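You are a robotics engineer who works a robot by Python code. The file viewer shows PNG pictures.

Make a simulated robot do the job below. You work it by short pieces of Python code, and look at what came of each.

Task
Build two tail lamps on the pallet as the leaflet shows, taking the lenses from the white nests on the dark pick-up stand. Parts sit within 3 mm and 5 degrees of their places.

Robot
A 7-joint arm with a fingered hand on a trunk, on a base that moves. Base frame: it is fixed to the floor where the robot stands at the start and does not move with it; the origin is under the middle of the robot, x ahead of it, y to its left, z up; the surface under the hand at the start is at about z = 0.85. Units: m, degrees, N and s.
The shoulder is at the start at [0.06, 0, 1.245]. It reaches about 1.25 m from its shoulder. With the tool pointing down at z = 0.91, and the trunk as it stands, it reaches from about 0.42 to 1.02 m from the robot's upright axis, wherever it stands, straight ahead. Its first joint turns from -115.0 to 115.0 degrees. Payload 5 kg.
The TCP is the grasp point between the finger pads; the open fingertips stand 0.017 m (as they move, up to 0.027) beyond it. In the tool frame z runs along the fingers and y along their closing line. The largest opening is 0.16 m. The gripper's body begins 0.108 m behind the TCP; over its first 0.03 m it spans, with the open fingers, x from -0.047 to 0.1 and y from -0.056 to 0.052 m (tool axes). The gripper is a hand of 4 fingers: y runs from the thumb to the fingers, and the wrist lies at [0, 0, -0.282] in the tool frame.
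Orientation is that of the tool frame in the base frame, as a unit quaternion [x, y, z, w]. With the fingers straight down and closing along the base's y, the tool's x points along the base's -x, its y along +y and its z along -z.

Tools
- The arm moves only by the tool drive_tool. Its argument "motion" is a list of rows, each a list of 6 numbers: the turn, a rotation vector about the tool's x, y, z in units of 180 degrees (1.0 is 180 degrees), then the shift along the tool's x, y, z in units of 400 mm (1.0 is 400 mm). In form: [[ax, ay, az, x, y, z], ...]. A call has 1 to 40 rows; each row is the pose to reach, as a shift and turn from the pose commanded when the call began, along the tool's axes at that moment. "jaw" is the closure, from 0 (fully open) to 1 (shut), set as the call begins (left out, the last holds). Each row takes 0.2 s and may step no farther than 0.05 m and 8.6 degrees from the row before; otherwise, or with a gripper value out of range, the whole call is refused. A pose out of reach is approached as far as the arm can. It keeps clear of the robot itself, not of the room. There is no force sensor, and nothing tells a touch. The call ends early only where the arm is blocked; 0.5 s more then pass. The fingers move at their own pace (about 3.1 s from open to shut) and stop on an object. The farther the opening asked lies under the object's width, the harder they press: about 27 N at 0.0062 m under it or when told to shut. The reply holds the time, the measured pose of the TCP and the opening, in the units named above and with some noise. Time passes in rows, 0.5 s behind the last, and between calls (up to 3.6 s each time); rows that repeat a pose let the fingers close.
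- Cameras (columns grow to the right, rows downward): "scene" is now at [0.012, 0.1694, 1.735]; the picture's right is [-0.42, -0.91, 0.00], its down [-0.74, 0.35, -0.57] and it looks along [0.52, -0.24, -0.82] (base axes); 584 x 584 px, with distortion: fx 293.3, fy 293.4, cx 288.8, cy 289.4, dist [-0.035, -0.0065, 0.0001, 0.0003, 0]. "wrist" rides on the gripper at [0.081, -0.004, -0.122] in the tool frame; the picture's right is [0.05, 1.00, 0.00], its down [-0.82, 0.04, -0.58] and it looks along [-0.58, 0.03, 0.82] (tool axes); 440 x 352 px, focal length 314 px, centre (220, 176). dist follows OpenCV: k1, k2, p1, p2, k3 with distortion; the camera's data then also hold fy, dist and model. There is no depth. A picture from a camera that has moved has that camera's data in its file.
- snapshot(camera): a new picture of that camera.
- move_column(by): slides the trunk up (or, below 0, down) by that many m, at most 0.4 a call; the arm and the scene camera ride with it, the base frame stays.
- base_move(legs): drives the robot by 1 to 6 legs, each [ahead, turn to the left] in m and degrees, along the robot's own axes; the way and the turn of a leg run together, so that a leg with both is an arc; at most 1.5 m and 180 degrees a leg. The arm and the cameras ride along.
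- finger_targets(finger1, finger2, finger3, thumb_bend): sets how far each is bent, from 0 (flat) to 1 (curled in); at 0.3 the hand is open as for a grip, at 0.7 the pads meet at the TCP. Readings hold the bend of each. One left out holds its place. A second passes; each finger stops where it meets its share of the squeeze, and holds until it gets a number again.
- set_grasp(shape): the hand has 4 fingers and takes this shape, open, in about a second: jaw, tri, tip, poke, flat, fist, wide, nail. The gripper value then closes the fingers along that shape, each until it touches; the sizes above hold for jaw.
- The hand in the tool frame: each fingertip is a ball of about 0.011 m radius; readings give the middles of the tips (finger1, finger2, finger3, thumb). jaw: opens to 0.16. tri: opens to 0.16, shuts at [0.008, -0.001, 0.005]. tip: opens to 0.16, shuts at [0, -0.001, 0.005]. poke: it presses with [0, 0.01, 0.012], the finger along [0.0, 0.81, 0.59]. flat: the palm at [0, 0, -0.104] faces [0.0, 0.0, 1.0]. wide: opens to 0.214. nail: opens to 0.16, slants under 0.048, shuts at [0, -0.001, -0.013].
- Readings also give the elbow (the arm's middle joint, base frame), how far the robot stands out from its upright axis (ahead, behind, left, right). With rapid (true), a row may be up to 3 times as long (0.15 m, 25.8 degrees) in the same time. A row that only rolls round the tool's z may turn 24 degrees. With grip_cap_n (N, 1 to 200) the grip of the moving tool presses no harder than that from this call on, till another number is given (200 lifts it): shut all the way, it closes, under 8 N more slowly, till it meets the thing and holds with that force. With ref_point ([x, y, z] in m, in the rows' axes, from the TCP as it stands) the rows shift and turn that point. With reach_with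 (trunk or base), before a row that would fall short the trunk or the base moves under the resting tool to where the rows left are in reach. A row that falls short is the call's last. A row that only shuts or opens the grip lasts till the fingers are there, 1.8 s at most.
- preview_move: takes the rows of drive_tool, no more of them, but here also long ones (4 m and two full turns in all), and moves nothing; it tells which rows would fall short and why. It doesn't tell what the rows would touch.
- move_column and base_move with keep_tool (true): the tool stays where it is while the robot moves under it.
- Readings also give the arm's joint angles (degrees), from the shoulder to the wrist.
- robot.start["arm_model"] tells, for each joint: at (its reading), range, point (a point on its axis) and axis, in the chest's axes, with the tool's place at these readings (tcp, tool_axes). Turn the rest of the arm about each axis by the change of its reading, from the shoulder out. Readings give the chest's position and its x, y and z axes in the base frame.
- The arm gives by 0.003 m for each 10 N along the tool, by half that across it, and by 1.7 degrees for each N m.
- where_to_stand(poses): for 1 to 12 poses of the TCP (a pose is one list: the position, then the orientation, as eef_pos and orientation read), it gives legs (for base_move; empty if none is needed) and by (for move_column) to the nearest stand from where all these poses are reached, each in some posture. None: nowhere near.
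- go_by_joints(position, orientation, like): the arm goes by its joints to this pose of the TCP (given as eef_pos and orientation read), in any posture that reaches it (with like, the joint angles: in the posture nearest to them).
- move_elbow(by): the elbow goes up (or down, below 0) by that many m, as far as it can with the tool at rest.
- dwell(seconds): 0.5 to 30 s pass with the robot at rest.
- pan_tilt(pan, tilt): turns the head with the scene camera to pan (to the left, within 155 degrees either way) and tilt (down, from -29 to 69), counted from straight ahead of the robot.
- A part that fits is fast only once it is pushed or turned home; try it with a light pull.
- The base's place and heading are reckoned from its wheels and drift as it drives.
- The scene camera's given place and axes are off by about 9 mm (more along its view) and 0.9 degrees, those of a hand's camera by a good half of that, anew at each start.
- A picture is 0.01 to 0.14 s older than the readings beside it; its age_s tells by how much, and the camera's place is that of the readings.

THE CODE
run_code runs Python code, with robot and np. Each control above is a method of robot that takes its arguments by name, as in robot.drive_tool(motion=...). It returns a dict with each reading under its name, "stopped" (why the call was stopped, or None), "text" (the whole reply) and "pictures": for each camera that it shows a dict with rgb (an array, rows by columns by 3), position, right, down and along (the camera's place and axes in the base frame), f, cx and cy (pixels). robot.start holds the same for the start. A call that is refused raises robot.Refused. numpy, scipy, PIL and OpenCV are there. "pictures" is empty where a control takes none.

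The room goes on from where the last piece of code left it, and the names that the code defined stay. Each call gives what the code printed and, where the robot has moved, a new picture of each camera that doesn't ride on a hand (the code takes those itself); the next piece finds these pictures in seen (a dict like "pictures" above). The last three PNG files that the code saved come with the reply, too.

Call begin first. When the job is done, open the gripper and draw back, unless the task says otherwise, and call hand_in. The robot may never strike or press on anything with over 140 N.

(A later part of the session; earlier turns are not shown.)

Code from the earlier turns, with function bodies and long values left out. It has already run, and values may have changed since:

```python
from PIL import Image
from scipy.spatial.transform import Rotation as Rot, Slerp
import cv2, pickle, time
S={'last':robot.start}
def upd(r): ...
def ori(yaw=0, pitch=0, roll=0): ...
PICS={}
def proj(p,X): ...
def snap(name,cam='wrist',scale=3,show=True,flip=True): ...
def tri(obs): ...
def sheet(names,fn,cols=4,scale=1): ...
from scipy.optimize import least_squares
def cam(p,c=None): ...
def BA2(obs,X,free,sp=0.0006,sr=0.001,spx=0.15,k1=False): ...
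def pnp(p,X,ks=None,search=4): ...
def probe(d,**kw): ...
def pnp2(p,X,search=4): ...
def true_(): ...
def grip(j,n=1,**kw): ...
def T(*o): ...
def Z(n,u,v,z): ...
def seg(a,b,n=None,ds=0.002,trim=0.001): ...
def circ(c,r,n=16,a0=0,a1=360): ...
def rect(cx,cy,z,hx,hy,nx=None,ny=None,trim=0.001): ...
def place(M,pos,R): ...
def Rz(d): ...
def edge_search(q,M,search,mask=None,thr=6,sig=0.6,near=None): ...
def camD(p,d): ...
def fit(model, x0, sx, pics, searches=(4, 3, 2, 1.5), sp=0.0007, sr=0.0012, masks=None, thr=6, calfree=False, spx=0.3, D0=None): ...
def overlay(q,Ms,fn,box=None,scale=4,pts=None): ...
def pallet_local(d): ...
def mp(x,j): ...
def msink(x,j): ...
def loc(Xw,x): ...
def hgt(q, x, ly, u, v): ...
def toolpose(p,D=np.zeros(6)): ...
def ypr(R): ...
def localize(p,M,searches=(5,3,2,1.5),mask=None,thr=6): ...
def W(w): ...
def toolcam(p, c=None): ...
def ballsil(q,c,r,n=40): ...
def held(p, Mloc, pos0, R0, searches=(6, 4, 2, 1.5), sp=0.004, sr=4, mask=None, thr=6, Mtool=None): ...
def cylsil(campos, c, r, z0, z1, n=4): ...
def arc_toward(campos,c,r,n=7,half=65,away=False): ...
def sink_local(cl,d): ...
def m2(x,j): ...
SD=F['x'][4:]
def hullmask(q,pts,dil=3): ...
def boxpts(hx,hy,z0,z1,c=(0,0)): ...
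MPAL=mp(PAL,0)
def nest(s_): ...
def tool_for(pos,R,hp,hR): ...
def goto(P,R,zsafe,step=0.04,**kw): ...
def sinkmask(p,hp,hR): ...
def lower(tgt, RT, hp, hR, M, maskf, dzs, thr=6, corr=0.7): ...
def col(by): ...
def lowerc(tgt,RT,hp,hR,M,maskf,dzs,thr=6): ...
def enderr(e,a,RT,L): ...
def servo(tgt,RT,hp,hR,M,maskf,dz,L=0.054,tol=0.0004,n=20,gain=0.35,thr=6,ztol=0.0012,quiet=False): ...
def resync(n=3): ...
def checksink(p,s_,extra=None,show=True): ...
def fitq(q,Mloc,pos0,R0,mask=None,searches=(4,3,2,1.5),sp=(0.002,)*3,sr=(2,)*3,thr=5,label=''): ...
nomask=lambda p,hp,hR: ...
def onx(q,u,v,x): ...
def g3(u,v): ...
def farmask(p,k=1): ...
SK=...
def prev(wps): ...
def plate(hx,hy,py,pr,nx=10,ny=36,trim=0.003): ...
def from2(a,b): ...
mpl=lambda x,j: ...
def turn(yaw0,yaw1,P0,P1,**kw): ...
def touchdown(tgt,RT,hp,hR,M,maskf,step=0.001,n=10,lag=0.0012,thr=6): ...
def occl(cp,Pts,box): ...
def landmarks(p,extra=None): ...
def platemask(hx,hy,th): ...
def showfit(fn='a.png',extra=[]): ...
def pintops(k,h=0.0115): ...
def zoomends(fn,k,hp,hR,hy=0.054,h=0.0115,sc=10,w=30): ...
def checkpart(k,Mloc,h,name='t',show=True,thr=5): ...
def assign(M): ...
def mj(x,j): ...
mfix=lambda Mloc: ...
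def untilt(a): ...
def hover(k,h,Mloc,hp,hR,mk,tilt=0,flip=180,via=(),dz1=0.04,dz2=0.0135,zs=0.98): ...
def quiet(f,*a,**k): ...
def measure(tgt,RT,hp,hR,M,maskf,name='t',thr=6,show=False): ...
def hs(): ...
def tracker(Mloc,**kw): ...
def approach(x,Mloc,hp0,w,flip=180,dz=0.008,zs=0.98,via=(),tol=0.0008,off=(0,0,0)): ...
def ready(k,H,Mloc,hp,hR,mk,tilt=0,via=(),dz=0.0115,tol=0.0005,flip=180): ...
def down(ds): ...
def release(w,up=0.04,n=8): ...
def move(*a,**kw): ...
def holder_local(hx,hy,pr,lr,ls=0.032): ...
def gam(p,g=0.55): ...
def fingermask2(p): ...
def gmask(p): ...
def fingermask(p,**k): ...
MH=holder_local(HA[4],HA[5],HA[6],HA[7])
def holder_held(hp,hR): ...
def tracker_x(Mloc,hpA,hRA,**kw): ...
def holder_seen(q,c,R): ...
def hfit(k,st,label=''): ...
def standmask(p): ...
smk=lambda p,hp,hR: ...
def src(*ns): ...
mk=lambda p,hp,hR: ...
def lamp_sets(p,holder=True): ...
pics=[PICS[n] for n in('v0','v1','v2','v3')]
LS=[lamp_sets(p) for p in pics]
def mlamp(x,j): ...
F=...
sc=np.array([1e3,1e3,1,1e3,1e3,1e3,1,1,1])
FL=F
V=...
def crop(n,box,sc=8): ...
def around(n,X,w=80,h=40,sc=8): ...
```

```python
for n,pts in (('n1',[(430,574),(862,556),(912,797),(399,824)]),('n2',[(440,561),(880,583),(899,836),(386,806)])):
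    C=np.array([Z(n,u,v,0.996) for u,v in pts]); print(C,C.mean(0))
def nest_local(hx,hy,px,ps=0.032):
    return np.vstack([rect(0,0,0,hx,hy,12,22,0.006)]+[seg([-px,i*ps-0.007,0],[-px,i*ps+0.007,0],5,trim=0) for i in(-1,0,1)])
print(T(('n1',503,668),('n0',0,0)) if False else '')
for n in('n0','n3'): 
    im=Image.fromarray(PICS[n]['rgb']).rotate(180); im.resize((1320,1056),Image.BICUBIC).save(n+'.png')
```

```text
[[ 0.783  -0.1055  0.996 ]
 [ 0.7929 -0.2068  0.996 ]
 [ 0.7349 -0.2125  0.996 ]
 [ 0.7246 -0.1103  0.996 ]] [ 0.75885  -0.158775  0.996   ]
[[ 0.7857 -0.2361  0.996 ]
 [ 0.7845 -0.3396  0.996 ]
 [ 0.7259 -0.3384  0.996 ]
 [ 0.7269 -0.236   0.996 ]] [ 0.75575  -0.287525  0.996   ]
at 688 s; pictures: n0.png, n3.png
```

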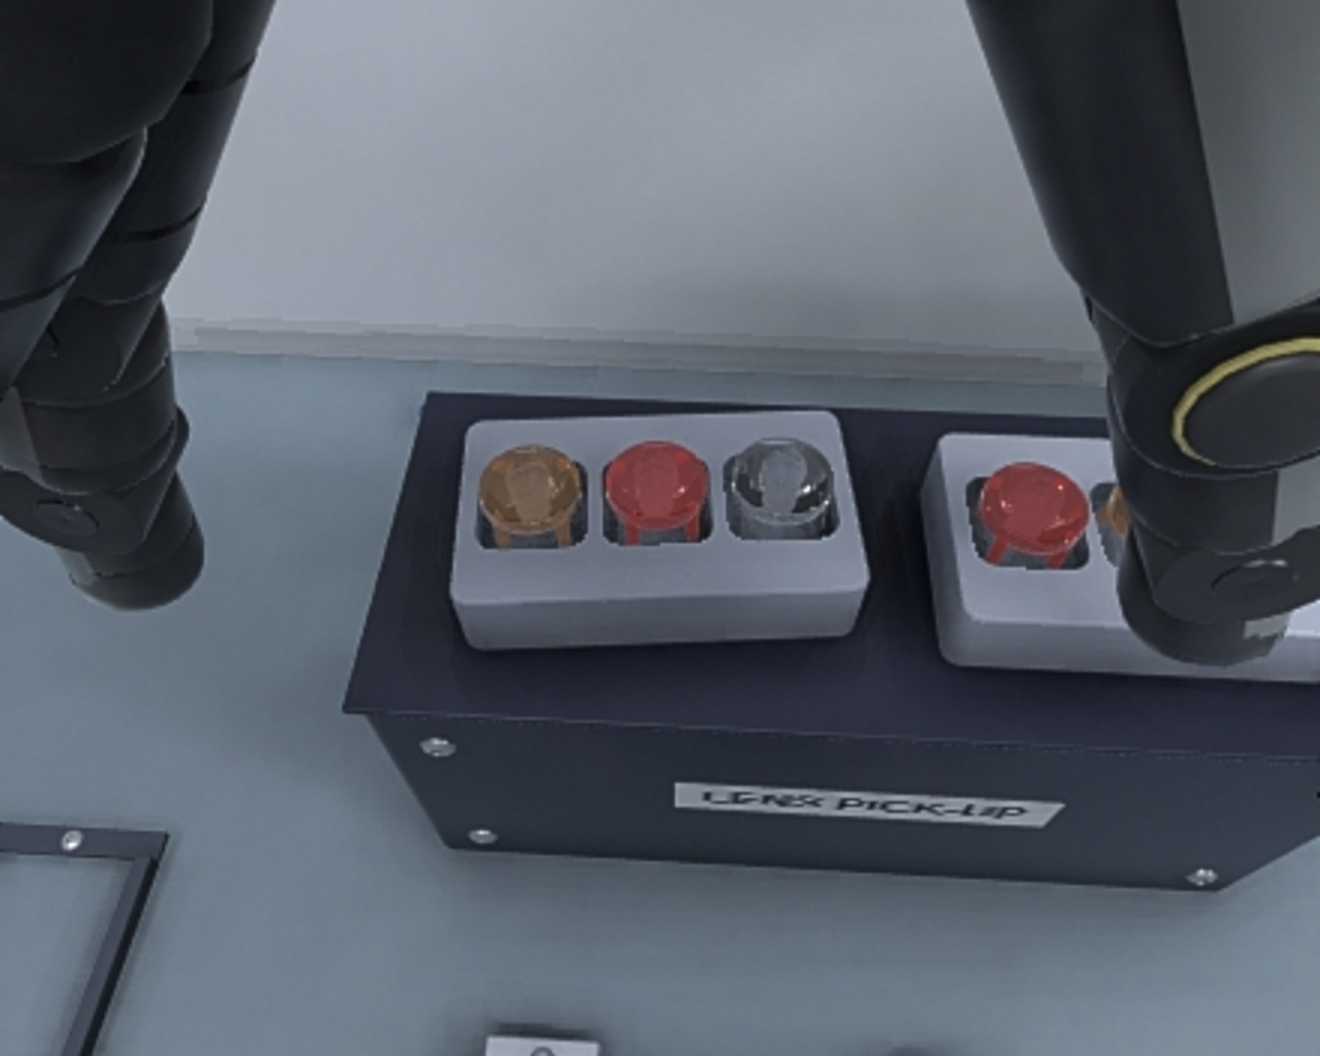

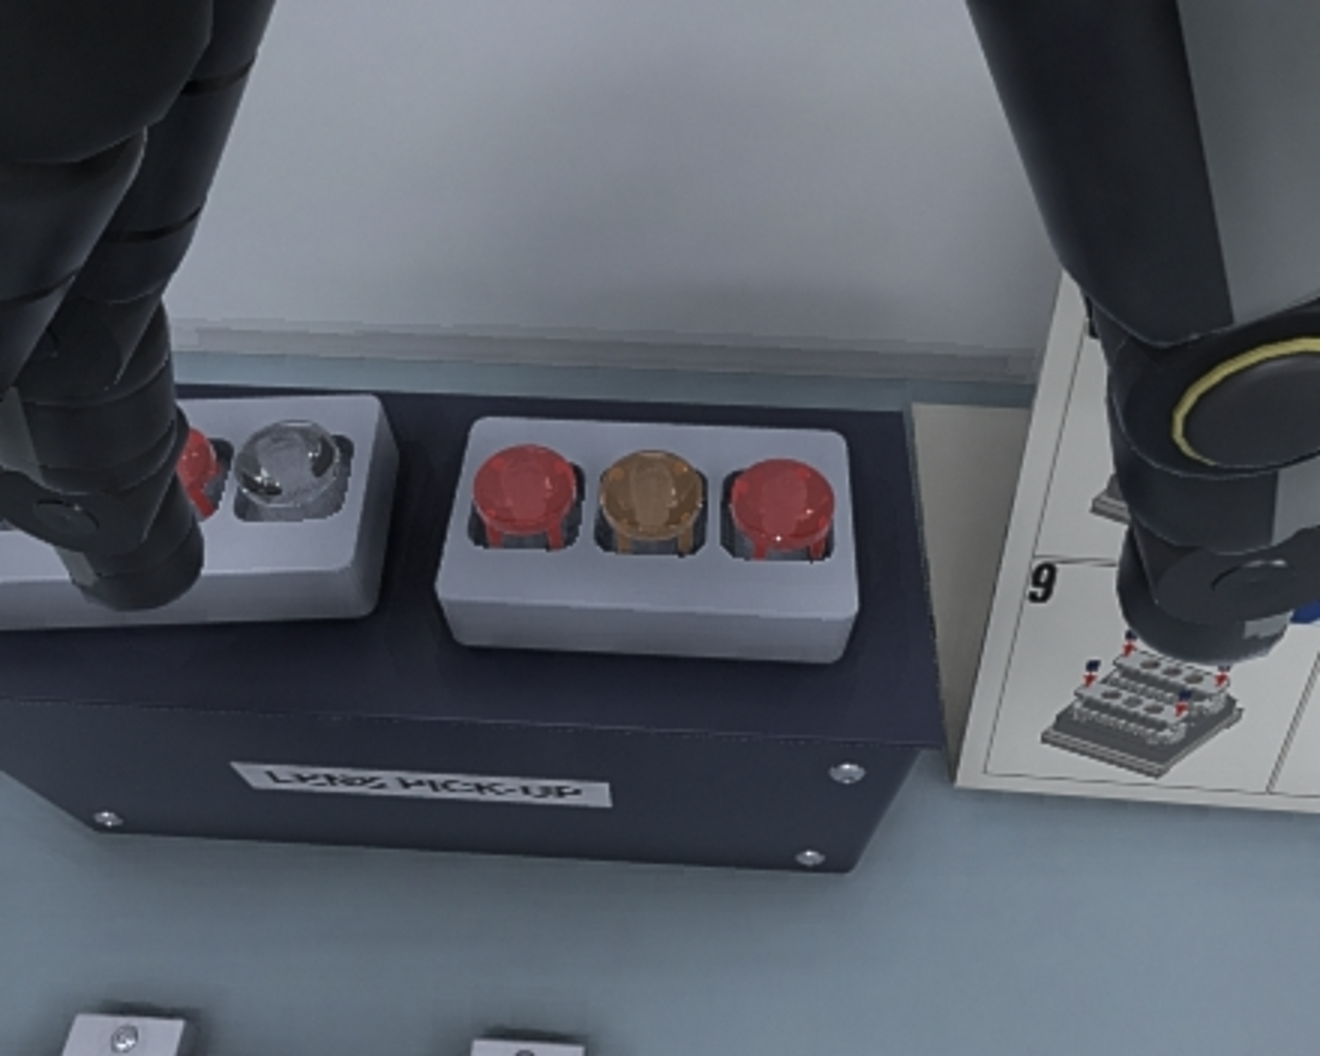

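```python
pn=['n0','n1','n2','n3','v3','v2']; pics=[PICS[n] for n in pn]; cps=[cam(p)['position'] for p in pics]
def lens_sil(cp,c,r,t,n=14):
    return np.vstack([arc_toward(cp,c,r,n,85,away=True),arc_toward(cp,np.array(c)-[0,0,t],r,n,85)])
def mnest(x,j,lens=True):
    o=[]
    for i in range(2):
        c=np.r_[x[3*i:3*i+2],x[6]]; R=Rz(x[3*i+2]); o.append(place(nest_local(*x[7:10]),c,R))
        if lens:
            for m,s_ in enumerate((1,0,-1)):
                d=x[13+2*(3*i+m):15+2*(3*i+m)]; o.append(lens_sil(cps[j],c+R.apply([d[0],s_*0.032+d[1],x[11]]),x[10],x[12]))
    return np.vstack(o)
x0=np.r_[0.7589,-0.1588,5.7,0.7557,-0.2875,-0.6,0.996,0.0293,0.0515,0.0142,0.013,0.007,0.002,np.zeros(12)]
sx=np.r_[.003,.003,2,.003,.003,2,.003,.002,.002,.002,.001,.003,.002,[.0008]*12]
F=fit(lambda x,j:mnest(x,j,False),x0,sx,pics,searches=(6,4,2,1.5),sp=0.001,sr=0.0015,masks=[gmask(p) for p in pics],thr=5)
print(np.round(F['x'][:10],4),F['rms'],F['n'])
F=fit(mnest,F['x'],sx,pics,searches=(4,3,2,1.5),sp=0.001,sr=0.0015,masks=[gmask(p) for p in pics],thr=5,D0=F['D'])
print(np.round(F['x'][:13],4),np.round(F['x'][13:].reshape(-1,2)*1e3,2),np.round(F['sd'][:13]*1e3,2),F['rms'],F['n']); print(np.round(F['D']*1e3,1))
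FN=F
ims=[overlay(camD(pics[j],F['D'][j]),mnest(F['x'],j),None,box=b,scale=7) for j,b in((1,(125,180,315,280)),(0,(130,125,320,210)),(4,(110,30,300,100)))]
Image.fromarray(np.vstack(ims)).save('a.png')
```

```text
[ 0.7589 -0.1588  5.1699  0.7559 -0.2866 -0.3815  0.9946  0.0298  0.0518
  0.0141] 0.0971598471262591 639
[ 7.586e-01 -1.589e-01  5.190e+00  7.556e-01 -2.865e-01 -3.910e-01
  9.948e-01  2.970e-02  5.170e-02  1.400e-02  1.290e-02  8.500e-03
  3.900e-03] [[ 0.07  0.42]
 [ 0.01  0.01]
 [ 0.   -0.34]
 [ 0.05  0.47]
 [ 0.08  0.09]
 [-0.99 -1.  ]] [7.700e-01 5.100e-01 5.961e+01 7.600e-01 4.900e-01 6.348e+01 8.500e-01
 1.200e-01 2.100e-01 7.000e-02 6.000e-02 8.000e-02 9.000e-02] 0.13165229744994109 1282
[[-0.   0.4  0.1  0.4 -0.9  0.1]
 [-0.2 -0.3 -1.1 -0.1  0.3 -0.5]
 [ 0.8 -0.4  0.2 -0.5  0.5 -0.1]
 [-0.2  0.6  0.5  0.7  0.6  0.7]
 [ 0.2  0.1 -0.   0.8 -0.  -0.3]
 [-0.5 -0.5  0.3 -0.2 -0.4  0.5]]
at 688 s; pictures: a.png
```

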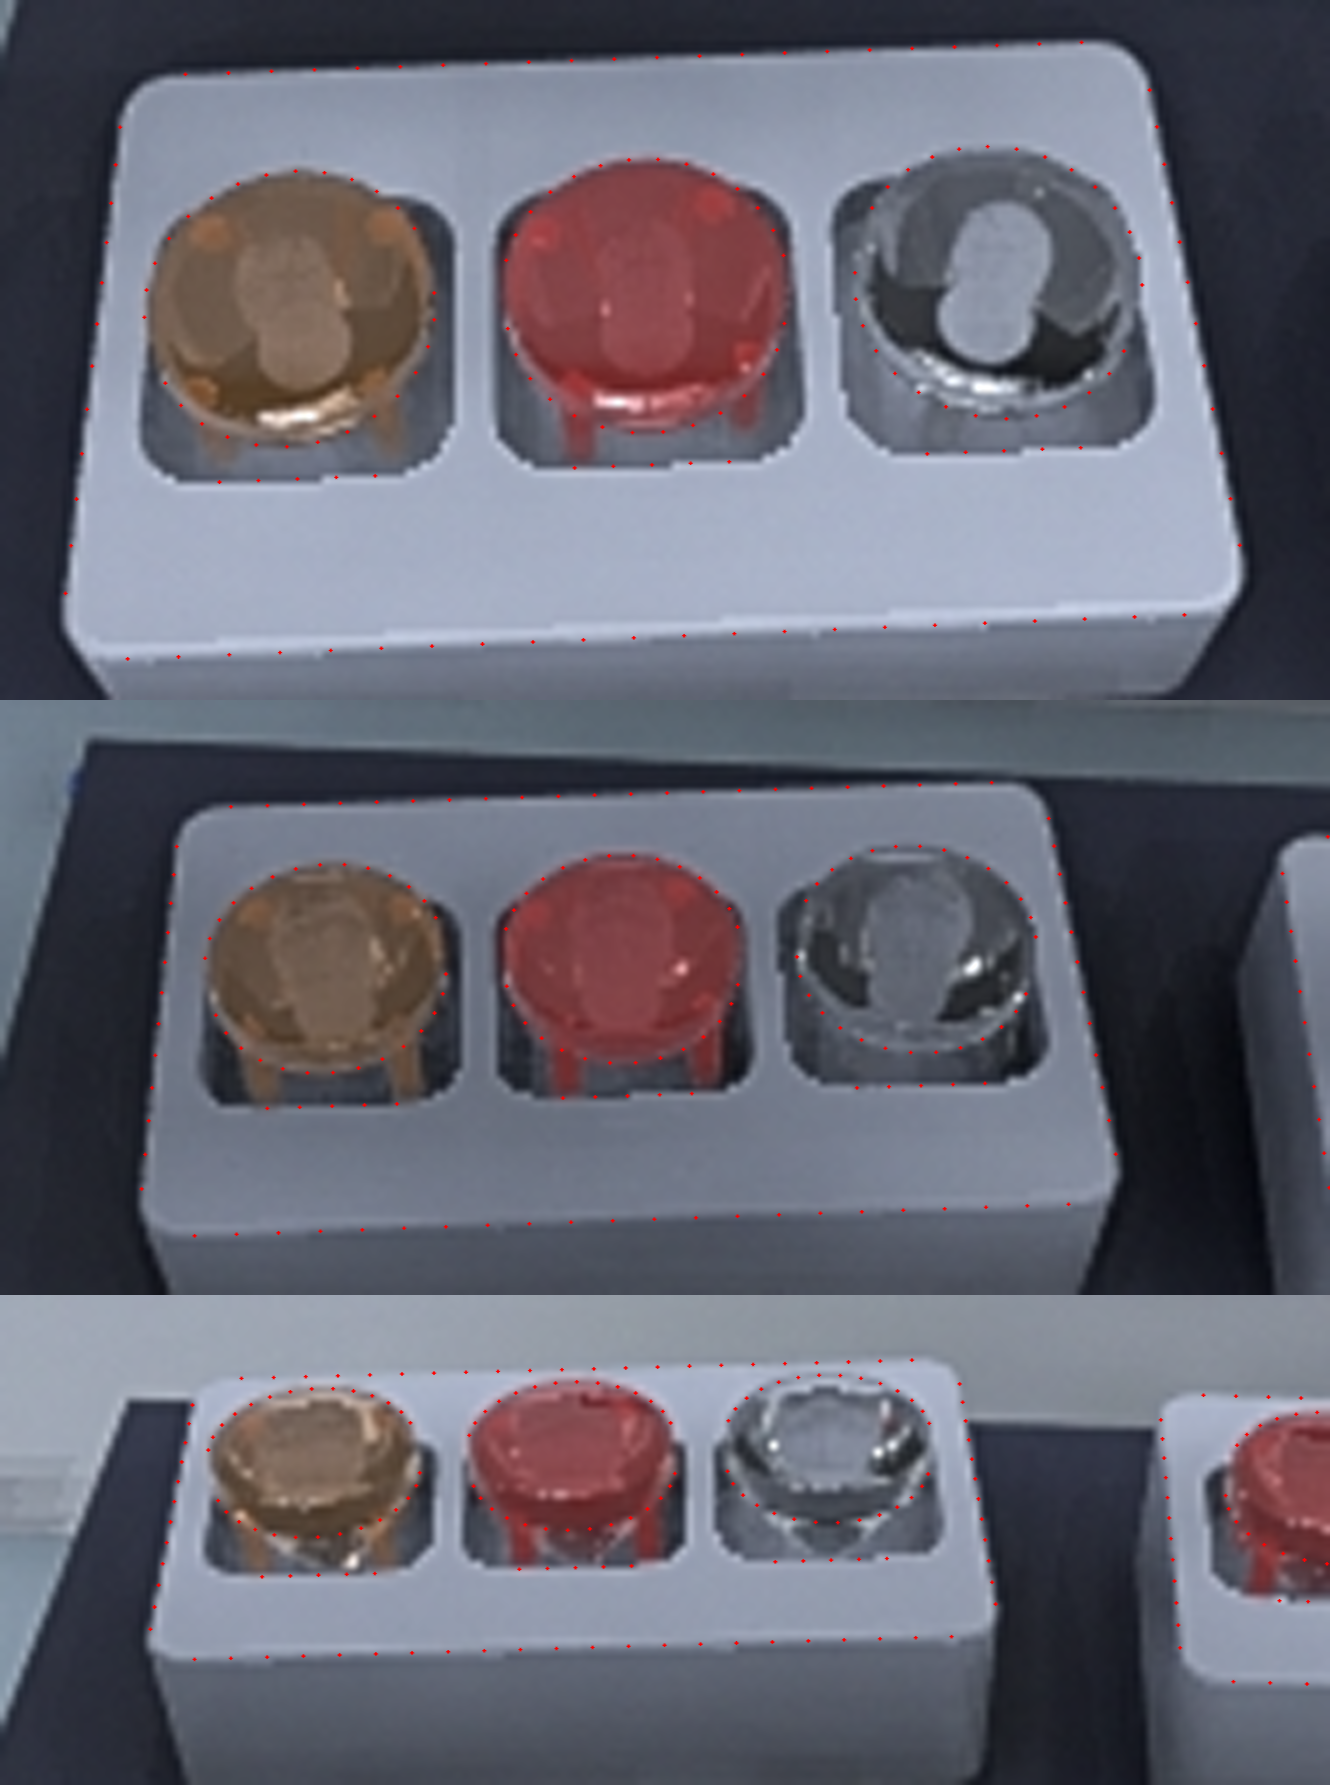

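```python
x=FN['x']; NEST=[(np.r_[x[0:2],x[6]],Rz(x[2])),(np.r_[x[3:5],x[6]],Rz(x[5]))]; NL=nest_local(*x[7:10])
LENS={}
for i in range(2):
    for m,s_ in enumerate((1,0,-1)):
        d=x[13+2*(3*i+m):15+2*(3*i+m)]; LENS[i,m]=NEST[i][0]+NEST[i][1].apply([d[0],s_*0.032+d[1],x[11]])
print(LENS)
print(prev([([0.72,-0.2,1.07],ori(45)),([0.74,-0.16,1.07],ori(95)),([0.7586,-0.159,1.0],ori(95))]))
turn(0,95,[0.70,-0.29,1.07],[0.7586,-0.159,1.07])
r=upd(robot.set_grasp(shape='nail'))
for w in (0.036,0.026):
    r=grip(W(w),10); print(r['width'],r['fingertips']); snap('nl%d'%(w*1000),show=False)
r=upd(robot.set_grasp(shape='tip'))
for w in (0.036,0.026):
    r=grip(W(w),10); print(r['width'],r['fingertips']); snap('tp%d'%(w*1000),show=False)
Image.fromarray(np.vstack([np.hstack([crop(n,(120,110,340,260),4) for n in ns]) for ns in (('nl36','nl26'),('tp36','tp26'))])).save('a.png')
```

```text
{(0, 0): array([ 0.75575947, -0.12663819,  1.00327282]), (0, 1): array([ 0.75863311, -0.15891556,  1.00327282]), (0, 2): array([ 0.76155125, -0.1911381 ,  1.00327282]), (1, 0): array([ 0.7558774 , -0.25407066,  1.00327282]), (1, 1): array([ 0.75568309, -0.28644195,  1.00327282]), (1, 2): array([ 0.75439559, -0.31952608,  1.00327282])}
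every row is in reach
fingertips at the last pose, as now bent (base frame): [[0.636, -0.201, 1.016], [0.667, -0.168, 0.995], [0.631, -0.141, 1.016], [0.851, -0.152, 0.997]]
t=691.2 pos=[0.7588, -0.1616, 1.0704] yaw/pitch/roll=[94.9, 0.2, -0.2] w=0.1598 stopped=None j=[-14.0, 43.8, -40.2, 93.0, -146.9, -55.6, -42.5] err mm [ 0.2 -2.6  0.4]
0.0365 [[0.0297, 0.1218, -0.013], [-0.0001, 0.0284, -0.0124], [-0.0308, 0.1254, -0.0149], [0.0005, -0.0314, -0.0142]]
0.0254 [[0.0306, 0.1187, -0.0096], [0.0, 0.0245, -0.0122], [-0.0308, 0.1254, -0.0149], [0.0005, -0.026, -0.015]]
0.0374 [[0.0304, 0.1215, -0.0121], [-0.0004, 0.0288, 0.0063], [-0.0308, 0.1254, -0.0149], [0.0001, -0.0302, 0.004]]
0.0251 [[0.0299, 0.1235, -0.0136], [0.0003, 0.0228, 0.0062], [-0.0299, 0.1226, -0.0131], [0.0, -0.0254, 0.005]]
at 708 s; pictures: scene, a.png
```

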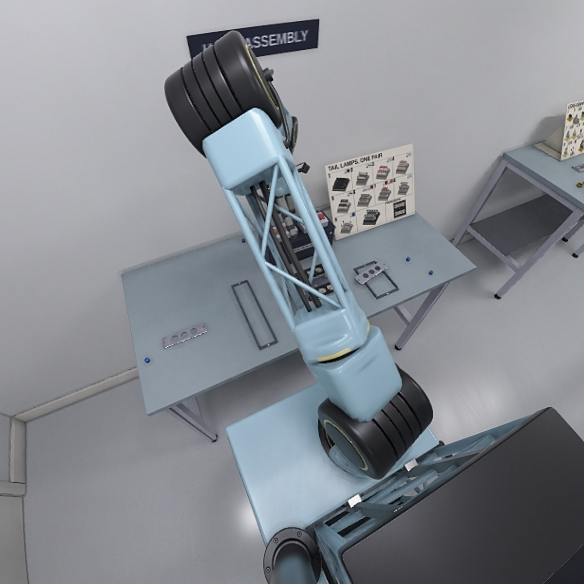

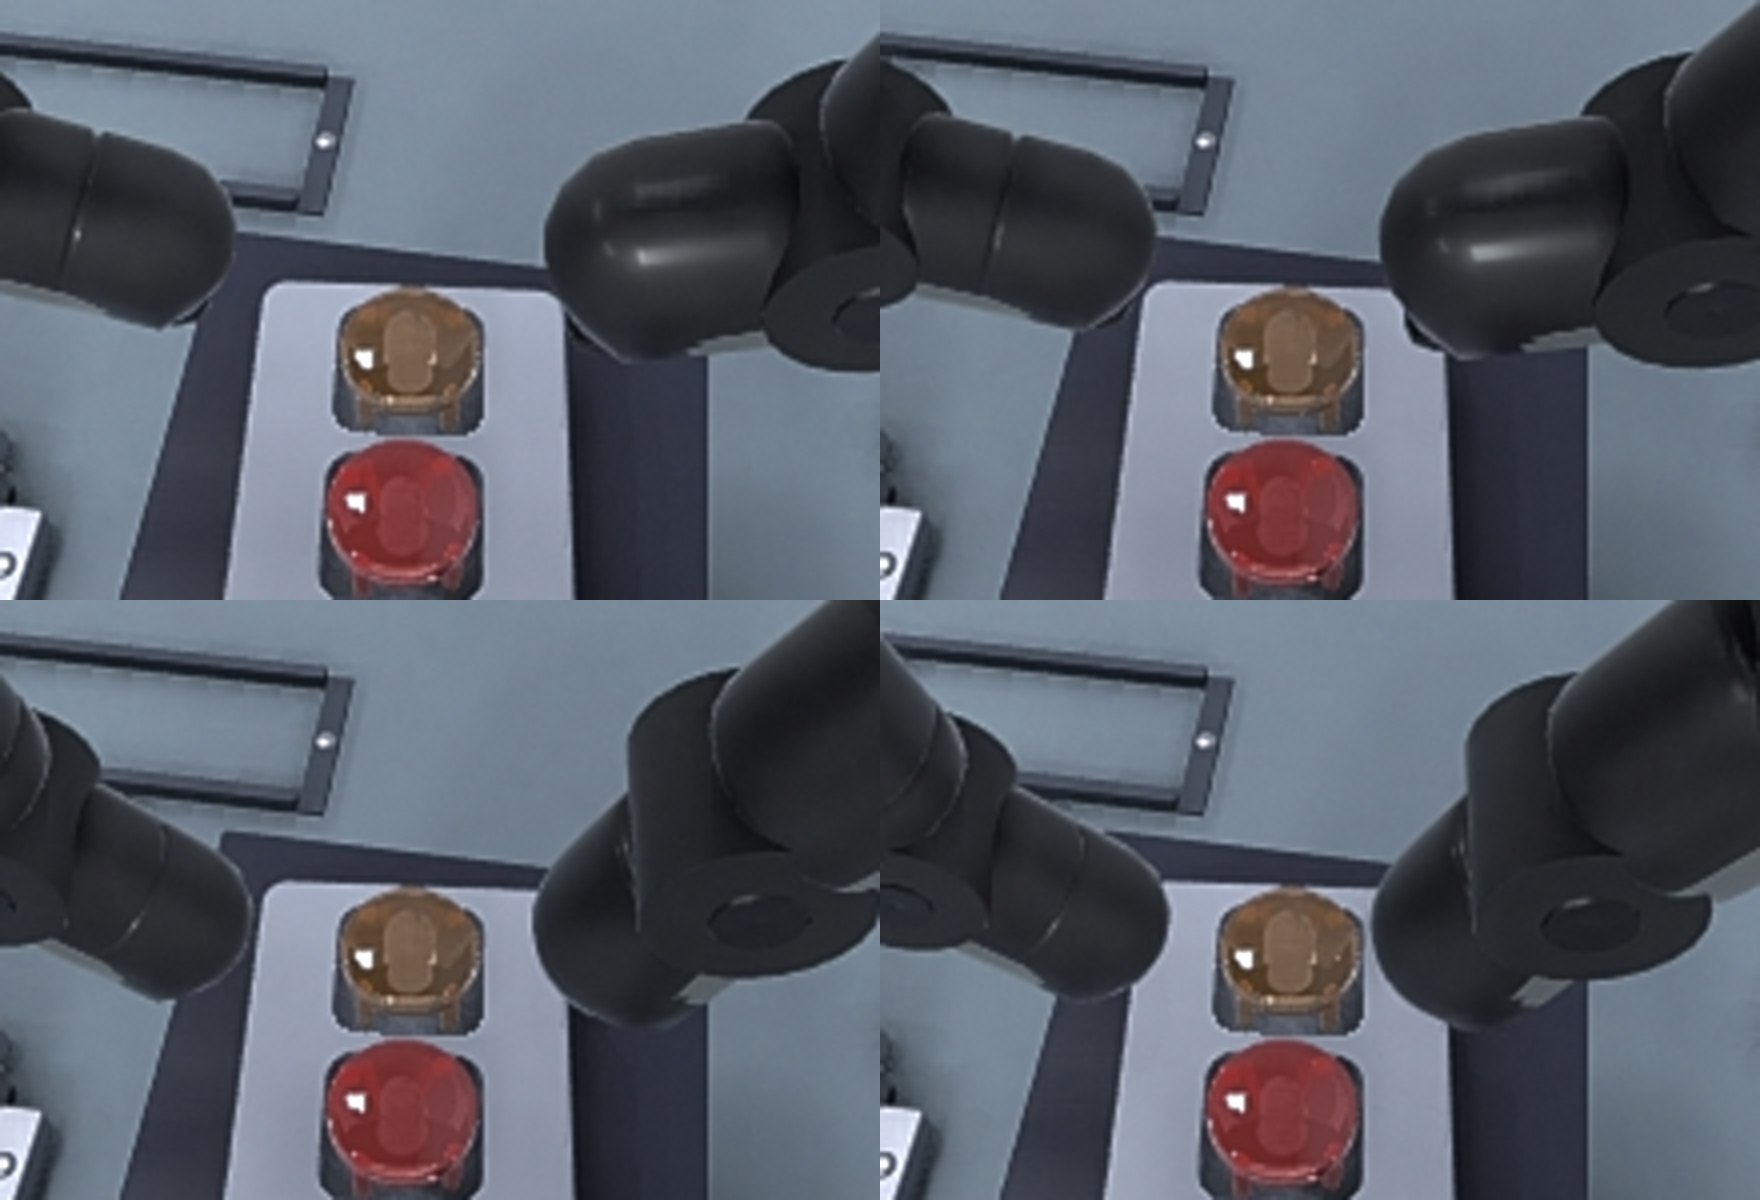

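```python
INNEST=set(LENS)
def nestmarks(p):
    cp=cam(p)['position']; o=[place(rect(0,0,0,FN['x'][7],FN['x'][8],16,30,0.006),*n_) for n_ in NEST]
    o+=[lens_sil(cp,LENS[key],0.0129,0.0039) for key in INNEST]
    return np.vstack(o)
hpL=np.array([0,0.0,0.010])
def lens_approach(key,yaw=None):
    Rg=ori(90+np.degrees(NEST[key[0]][1].as_rotvec()[2]) if yaw is None else yaw); hRL=Rg.inv(); I=Rot.identity()
    Pg,_=tool_for(LENS[key],I,hpL,hRL); S['track']=None
    p0,R0=S['cmd']
    wps=[(np.r_[p0[:2],max(1.05,p0[2]+.001)],R0),(np.r_[Pg[:2],1.05],Rg),(Pg+[0,0,0.02],Rg)]
    t=prev(wps+[(Pg,Rg)])
    if 'every row' not in t: print(t); raise RuntimeError('reach')
    move(wps=wps,step=0.03,hold=1,jaw=W(0.038))
    ok,e,a=servo(LENS[key],I,hpL,hRL,nestmarks,nomask,0.014,L=0.01,tol=0.0012,quiet=True)
    if np.degrees(np.hypot(*a[:2]))>0.4: untilt(a)
    ok,e,a=servo(LENS[key],I,hpL,hRL,nestmarks,nomask,0.004,L=0.01,tol=0.0006,quiet=True)
    return hRL
I3=Rot.identity()
key=(0,1); hRL=lens_approach(key); showfit()
```

```text
t=709.2 pos=[0.7592, -0.1587, 1.0334] yaw/pitch/roll=[94.9, -0.2, 0.0] w=0.0362 stopped=None j=[-13.6, 46.3, -39.1, 93.8, -145.3, -52.6, -43.3] err mm [0.6 0.2 0.1]
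 servo 0 [-1.84 -1.03 19.73] [-0.1   0.06 -0.36] end 2.16 0.17 152
 servo 1 [-0.69  0.31 15.04] [-0.08  0.11  0.15] end 0.78 0.18 152
 servo 0 [-0.68  0.31 15.03] [-0.08  0.11  0.15] end 0.77 0.18 152
 servo 2 [-0.08  0.05  5.06] [-0.12  0.03  0.1 ] end 0.11 0.2 152
at 711 s; pictures: scene, a.png
```

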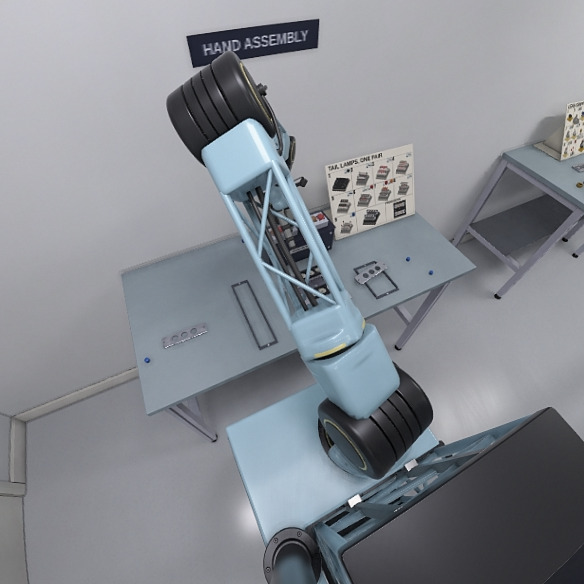

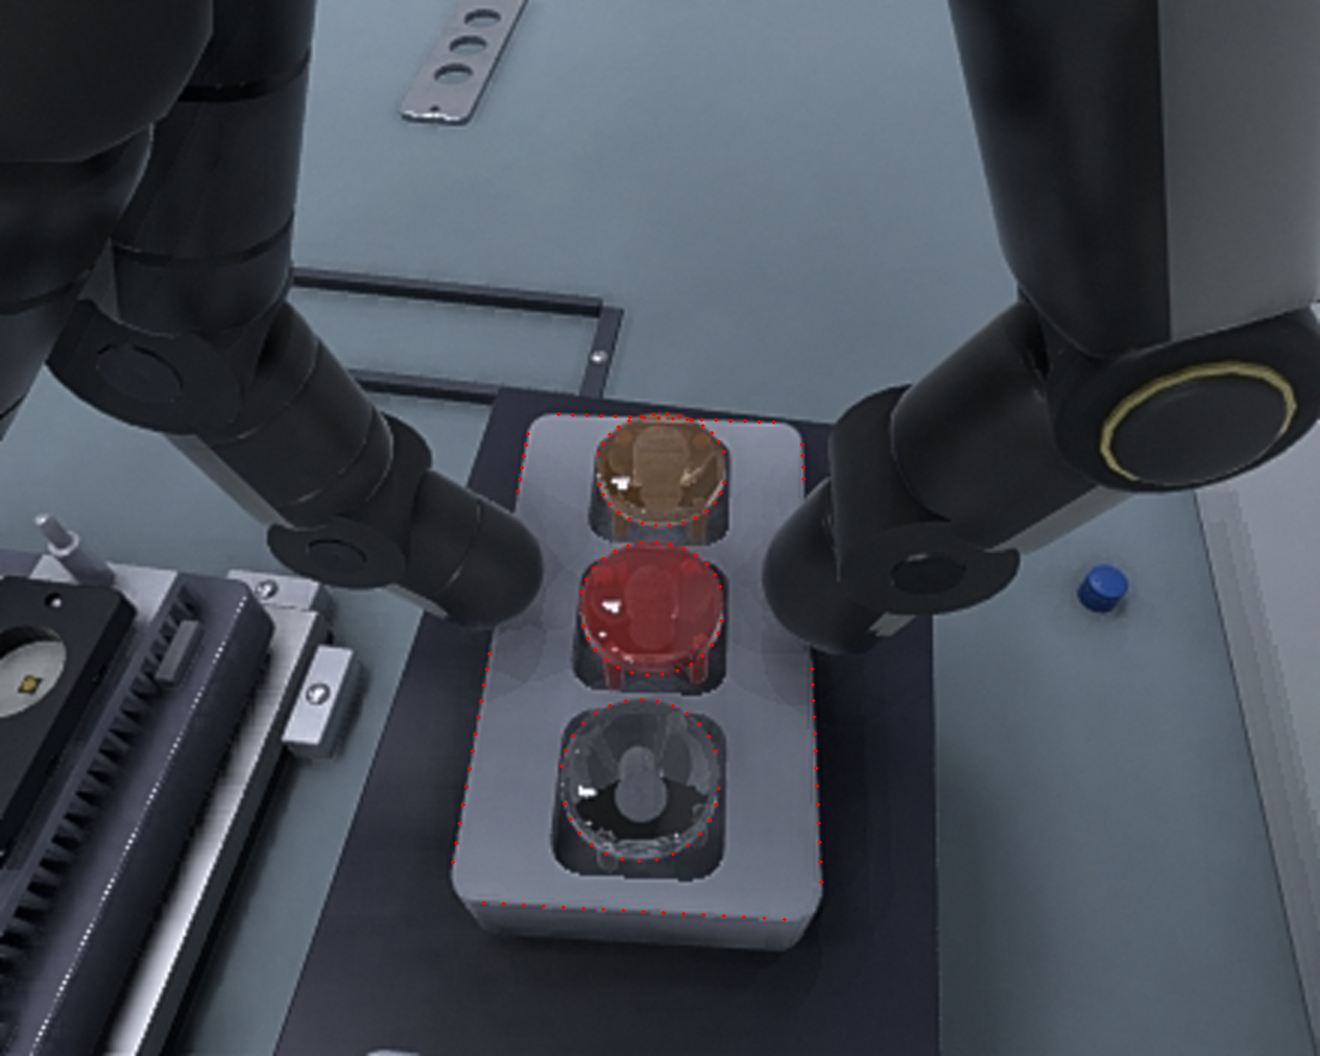

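```python
for d in (-0.002,-0.001,-0.001,-0.001,-0.001):
    e,a=lowerc(LENS[key],I3,hpL,hRL,nestmarks,nomask,[d]); S['col']+=d; print('   ',np.array(S['last']['fingertips'])[[1,3]].ravel())
showfit()
```

```text
col -2.0 [-0.87  0.56  2.68] [-0.07  0.05  0.09] 0.18 153 0.0362 None
    [ 0.      0.029   0.0057 -0.0007 -0.0315  0.0046]
 col -1.0 [-0.94 -0.57  2.46] [-0.14  0.11  0.08] 0.18 154 0.0362 None
    [ 0.      0.029   0.0057 -0.0007 -0.0315  0.0046]
 col -1.0 [-0.69 -0.22  0.76] [-0.09  0.09  0.09] 0.17 152 0.0362 None
    [ 0.      0.029   0.0057 -0.0007 -0.0315  0.0046]
 col -1.0 [-0.7  -0.19 -0.07] [-0.09  0.1   0.09] 0.17 152 0.0365 None
    [ 0.      0.029   0.0057 -0.0007 -0.0315  0.0046]
 col -1.0 [-0.52 -0.24 -0.31] [-0.1   0.13  0.12] 0.19 153 0.0375 None
    [ 0.      0.029   0.0057 -0.0007 -0.0315  0.0046]
at 715 s; pictures: scene, a.png
```

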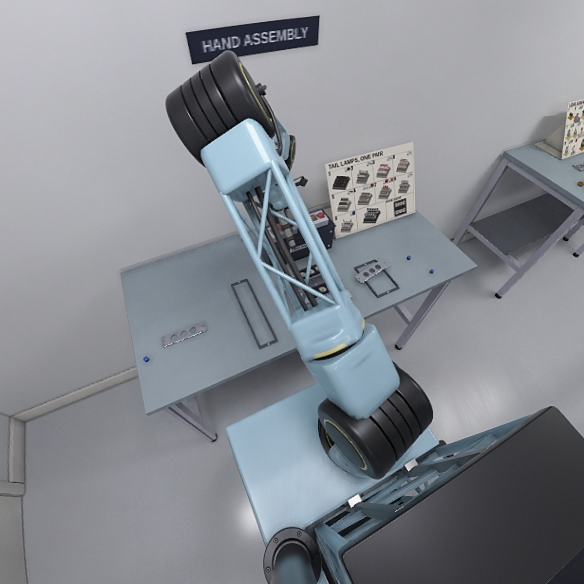

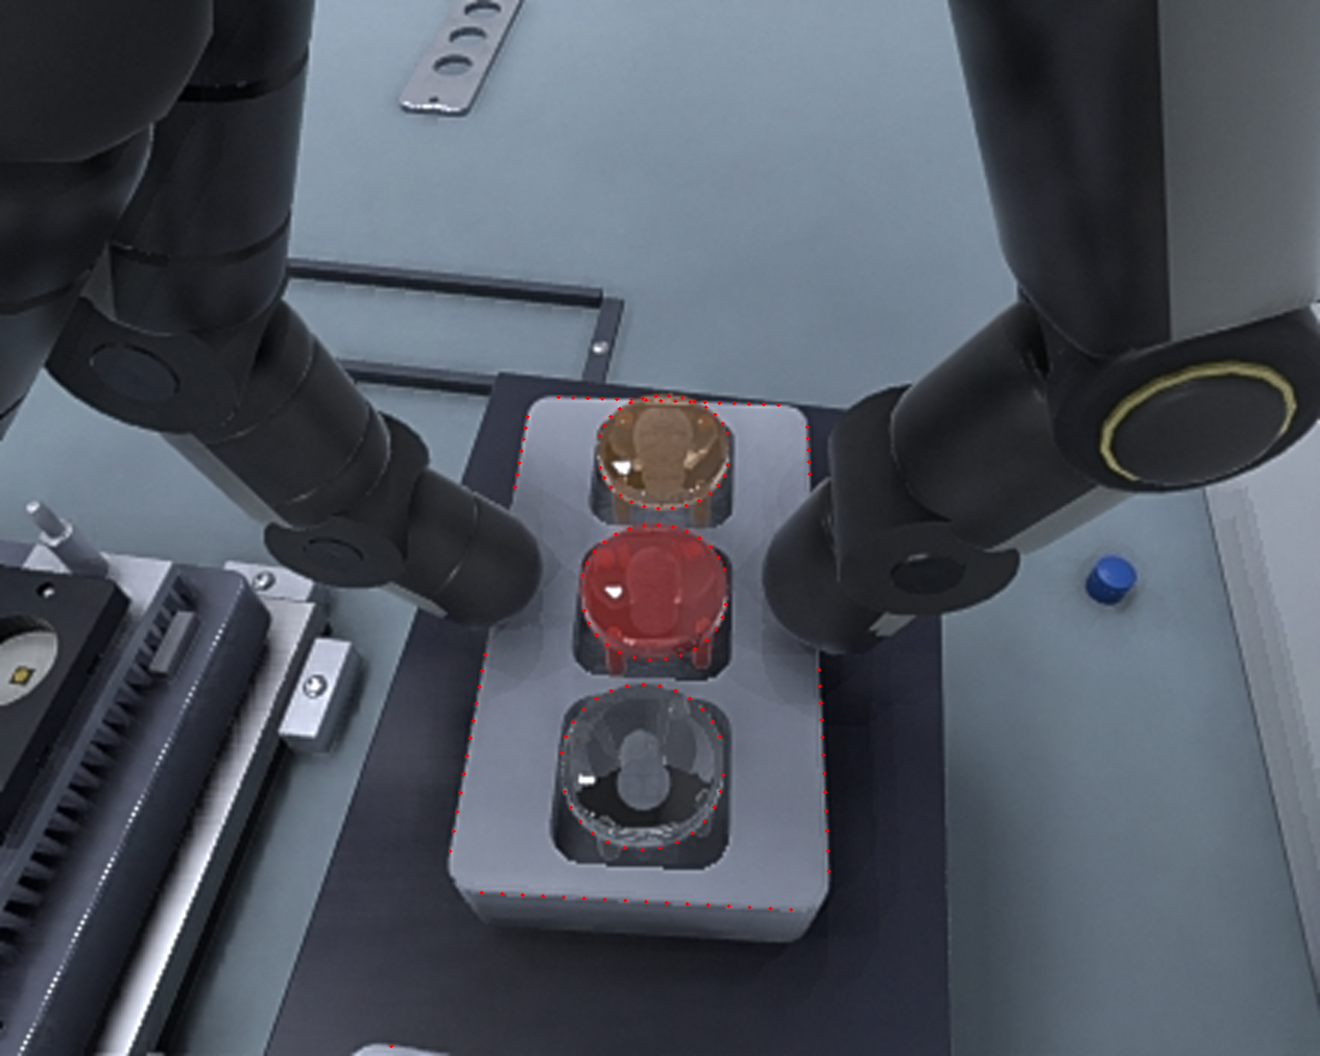

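```python
col(0.0007); S['col']+=0.0007
r=grip(1.0,10,grip_cap_n=5); print(r['width'],r['fingertips'])
e,a,F=measure(LENS[key],I3,hpL,hRL,nestmarks,nomask,name='L0'); print(np.round(e*1e3,2),np.round(np.degrees(a),2))
INNEST.discard(key)
for i in range(2):
    col(0.0027); S['col']+=0.0027
    e,a,F=measure(LENS[key],I3,hpL,hRL,nestmarks,nomask,name='L%d'%(i+1)); print(np.round(e*1e3,2),np.round(np.degrees(a),2),S['last']['width'],S['last']['fingertips'])
print(S['col'])
Image.fromarray(np.hstack([crop(n,(175,160,260,245),7) for n in ('L0','L1','L2')])).save('a.png')
p=snap('t')
```

```text
0.0214 [[0.0302, 0.109, -0.0021], [0.0004, 0.0164, 0.0054], [-0.0292, 0.1089, -0.0023], [-0.0002, -0.0261, 0.0043]]
[ 0.36  0.06 -0.19] [-0.1   0.02 -0.08]
[-0.56  0.17  3.27] [-0.04  0.03 -0.15] 0.0176 [[0.0303, 0.1045, 0.0003], [0.0004, 0.0124, 0.0048], [-0.03, 0.1043, -0.0006], [-0.0006, -0.0214, 0.0026]]
[-0.9   0.37  5.19] [-0.13  0.05 -0.03] 0.0119 [[0.0295, 0.1044, -0.0001], [-0.0002, 0.0103, 0.0037], [-0.03, 0.1043, -0.0006], [0.0006, -0.0192, 0.0024]]
0.00010000000000000026
at 719 s; pictures: scene, a.png, t.png
```

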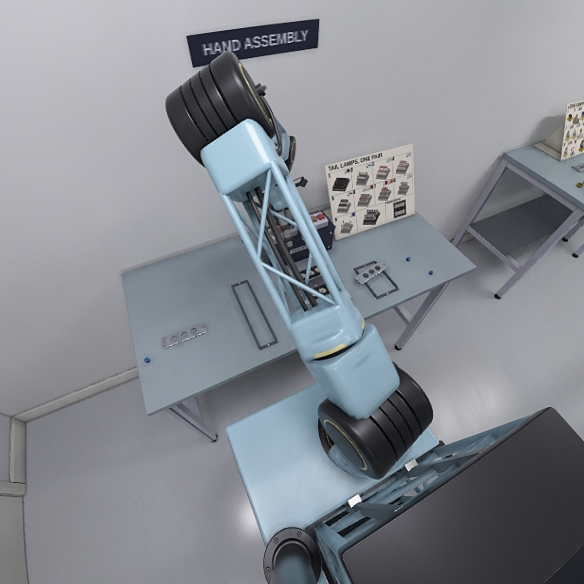

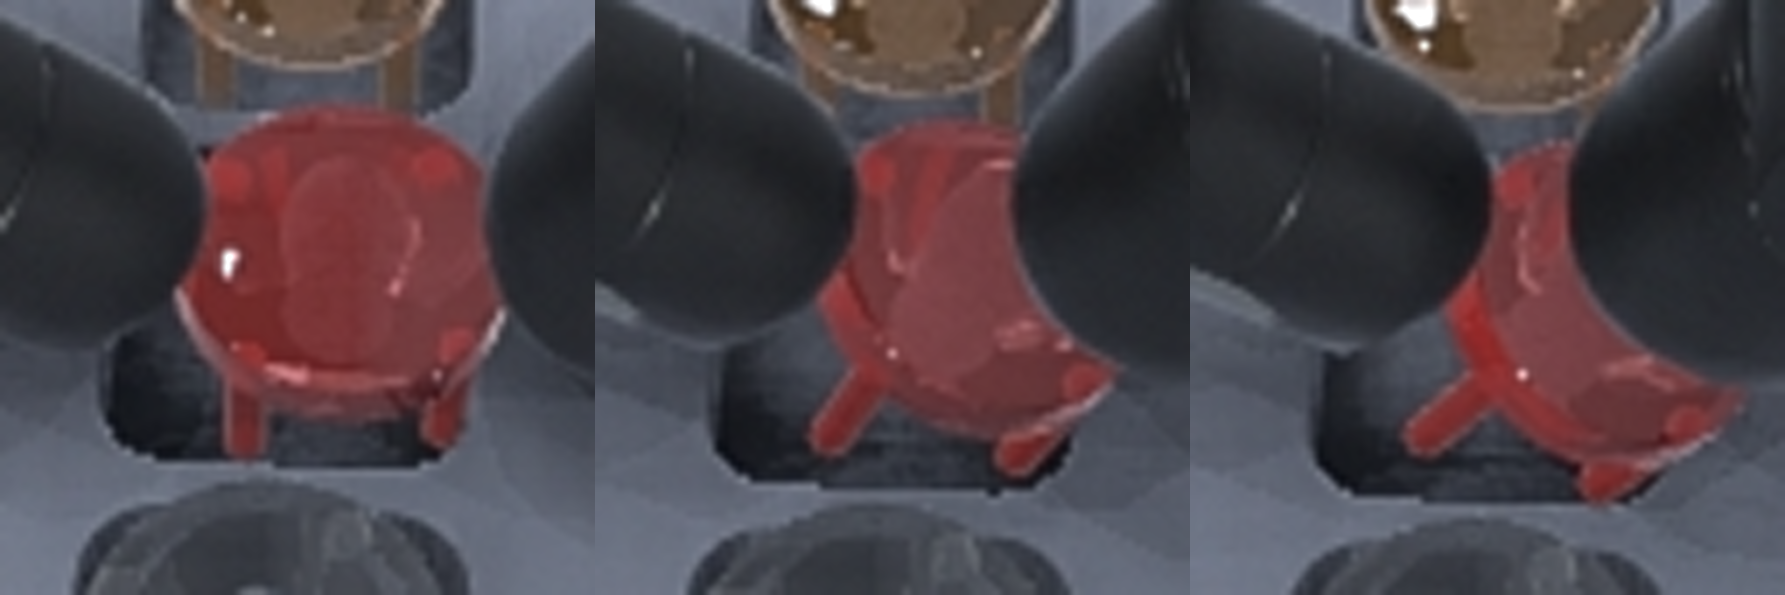

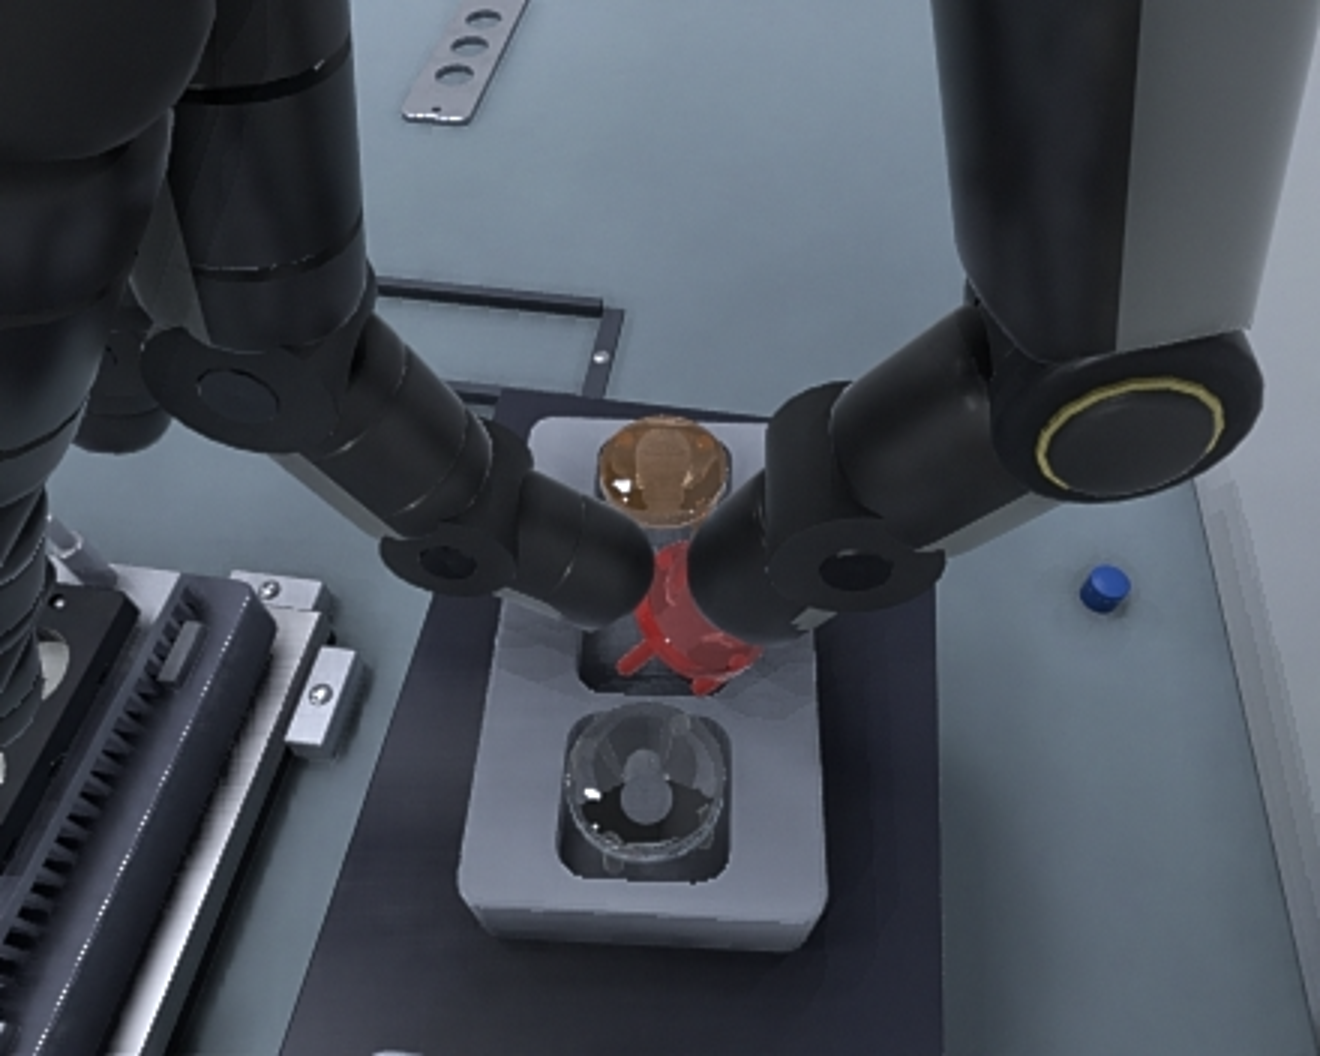

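```python
def lens_model(la=45,h=0.017,rl=0.0113):
    o=[circ((0,0,0),0.0129,40),circ((0,0,-0.004),0.0129,40)]
    for i in range(4):
        a=np.radians(la+90*i); o.append(seg([rl*np.cos(a),rl*np.sin(a),-0.002],[rl*np.cos(a),rl*np.sin(a),-h],8,trim=0))
    return np.vstack(o)
p=PICS['L2']; q=camD(p,S['F']['D'][0])
# picked points in the zoomed crop of L2 (origin 175,160; scale 7; offset 1190)
def cp_(X,Y,off=1190): return 440-(175+(X-off)/7),352-(160+Y/7)
rim=[cp_(1490,185),cp_(1520,155),cp_(1560,143),cp_(1742,400),cp_(1720,435),cp_(1670,460)]
rim2=[cp_(1447,310),cp_(1465,345),cp_(1520,420)]
legs=[cp_(1420,440),cp_(1600,487)]; legtops=[cp_(1513,187),cp_(1683,425)]
def poseL(z): return LENS[key]+z[:3]*1e-3, Rot.from_rotvec(np.radians([z[3],z[4],0]))*Rz(z[5])
def res(z):
    c,R=poseL(z); top=proj(q,R.apply(circ((0,0,0),0.0129,360)[:,:3])+c); bot=proj(q,R.apply(circ((0,0,-.004),0.0129,360)[:,:3])+c)
    L=lambda a,h: proj(q,R.apply([0.0113*np.cos(np.radians(a)),0.0113*np.sin(np.radians(a)),-h])+c)[0]
    o=[np.linalg.norm(top-u,axis=1).min() for u in rim]+[np.linalg.norm(bot-u,axis=1).min() for u in rim2]
    o+=list(L(225,z[6]*1e-3)-legs[0])+list(L(315,z[6]*1e-3)-legs[1])+list(L(135,0.002)-legtops[0])+list(L(315,0.002)-legtops[1])
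    return np.r_[o,(z[6]-16)/2]
o=least_squares(res,[5,0,2,0,35,5,16],diff_step=1e-2); print(np.round(o.x,2),np.round(o.fun,1))
c,R=poseL(o.x); overlay(q,[place(lens_model(h=o.x[6]*1e-3),c,R),place(rect(0,0,0,.014,.014,10,10),*NEST[0])],'a.png',box=(175,160,270,245),scale=12)
for nm,v in (('flange low edge',[0.0129,0,-0.004]),('legs +x',[0.008,0,-o.x[6]*1e-3]),('legs -x',[-0.008,0,-o.x[6]*1e-3]),('com',[0,0,-0.005])): print(nm,np.round((R.apply(v)+c-NEST[0][0])*1e3,1))
```

```text
[ 9.51 -1.27  3.43 -4.93 32.8   7.93 14.84] [ 0.1  0.1  0.3  0.1  0.3  1.   0.3  0.6  0.8 -0.4  0.3  0.9 -0.1 -0.2
  0.1 -1.1 -0.1 -0.6]
flange low edge [18.  -0.1  1.5]
legs +x [ 8.1 -1.5 -4.9]
legs -x [-5.1 -3.4  3.9]
com [ 6.8 -1.7  7.7]
at 719 s; pictures: a.png
```

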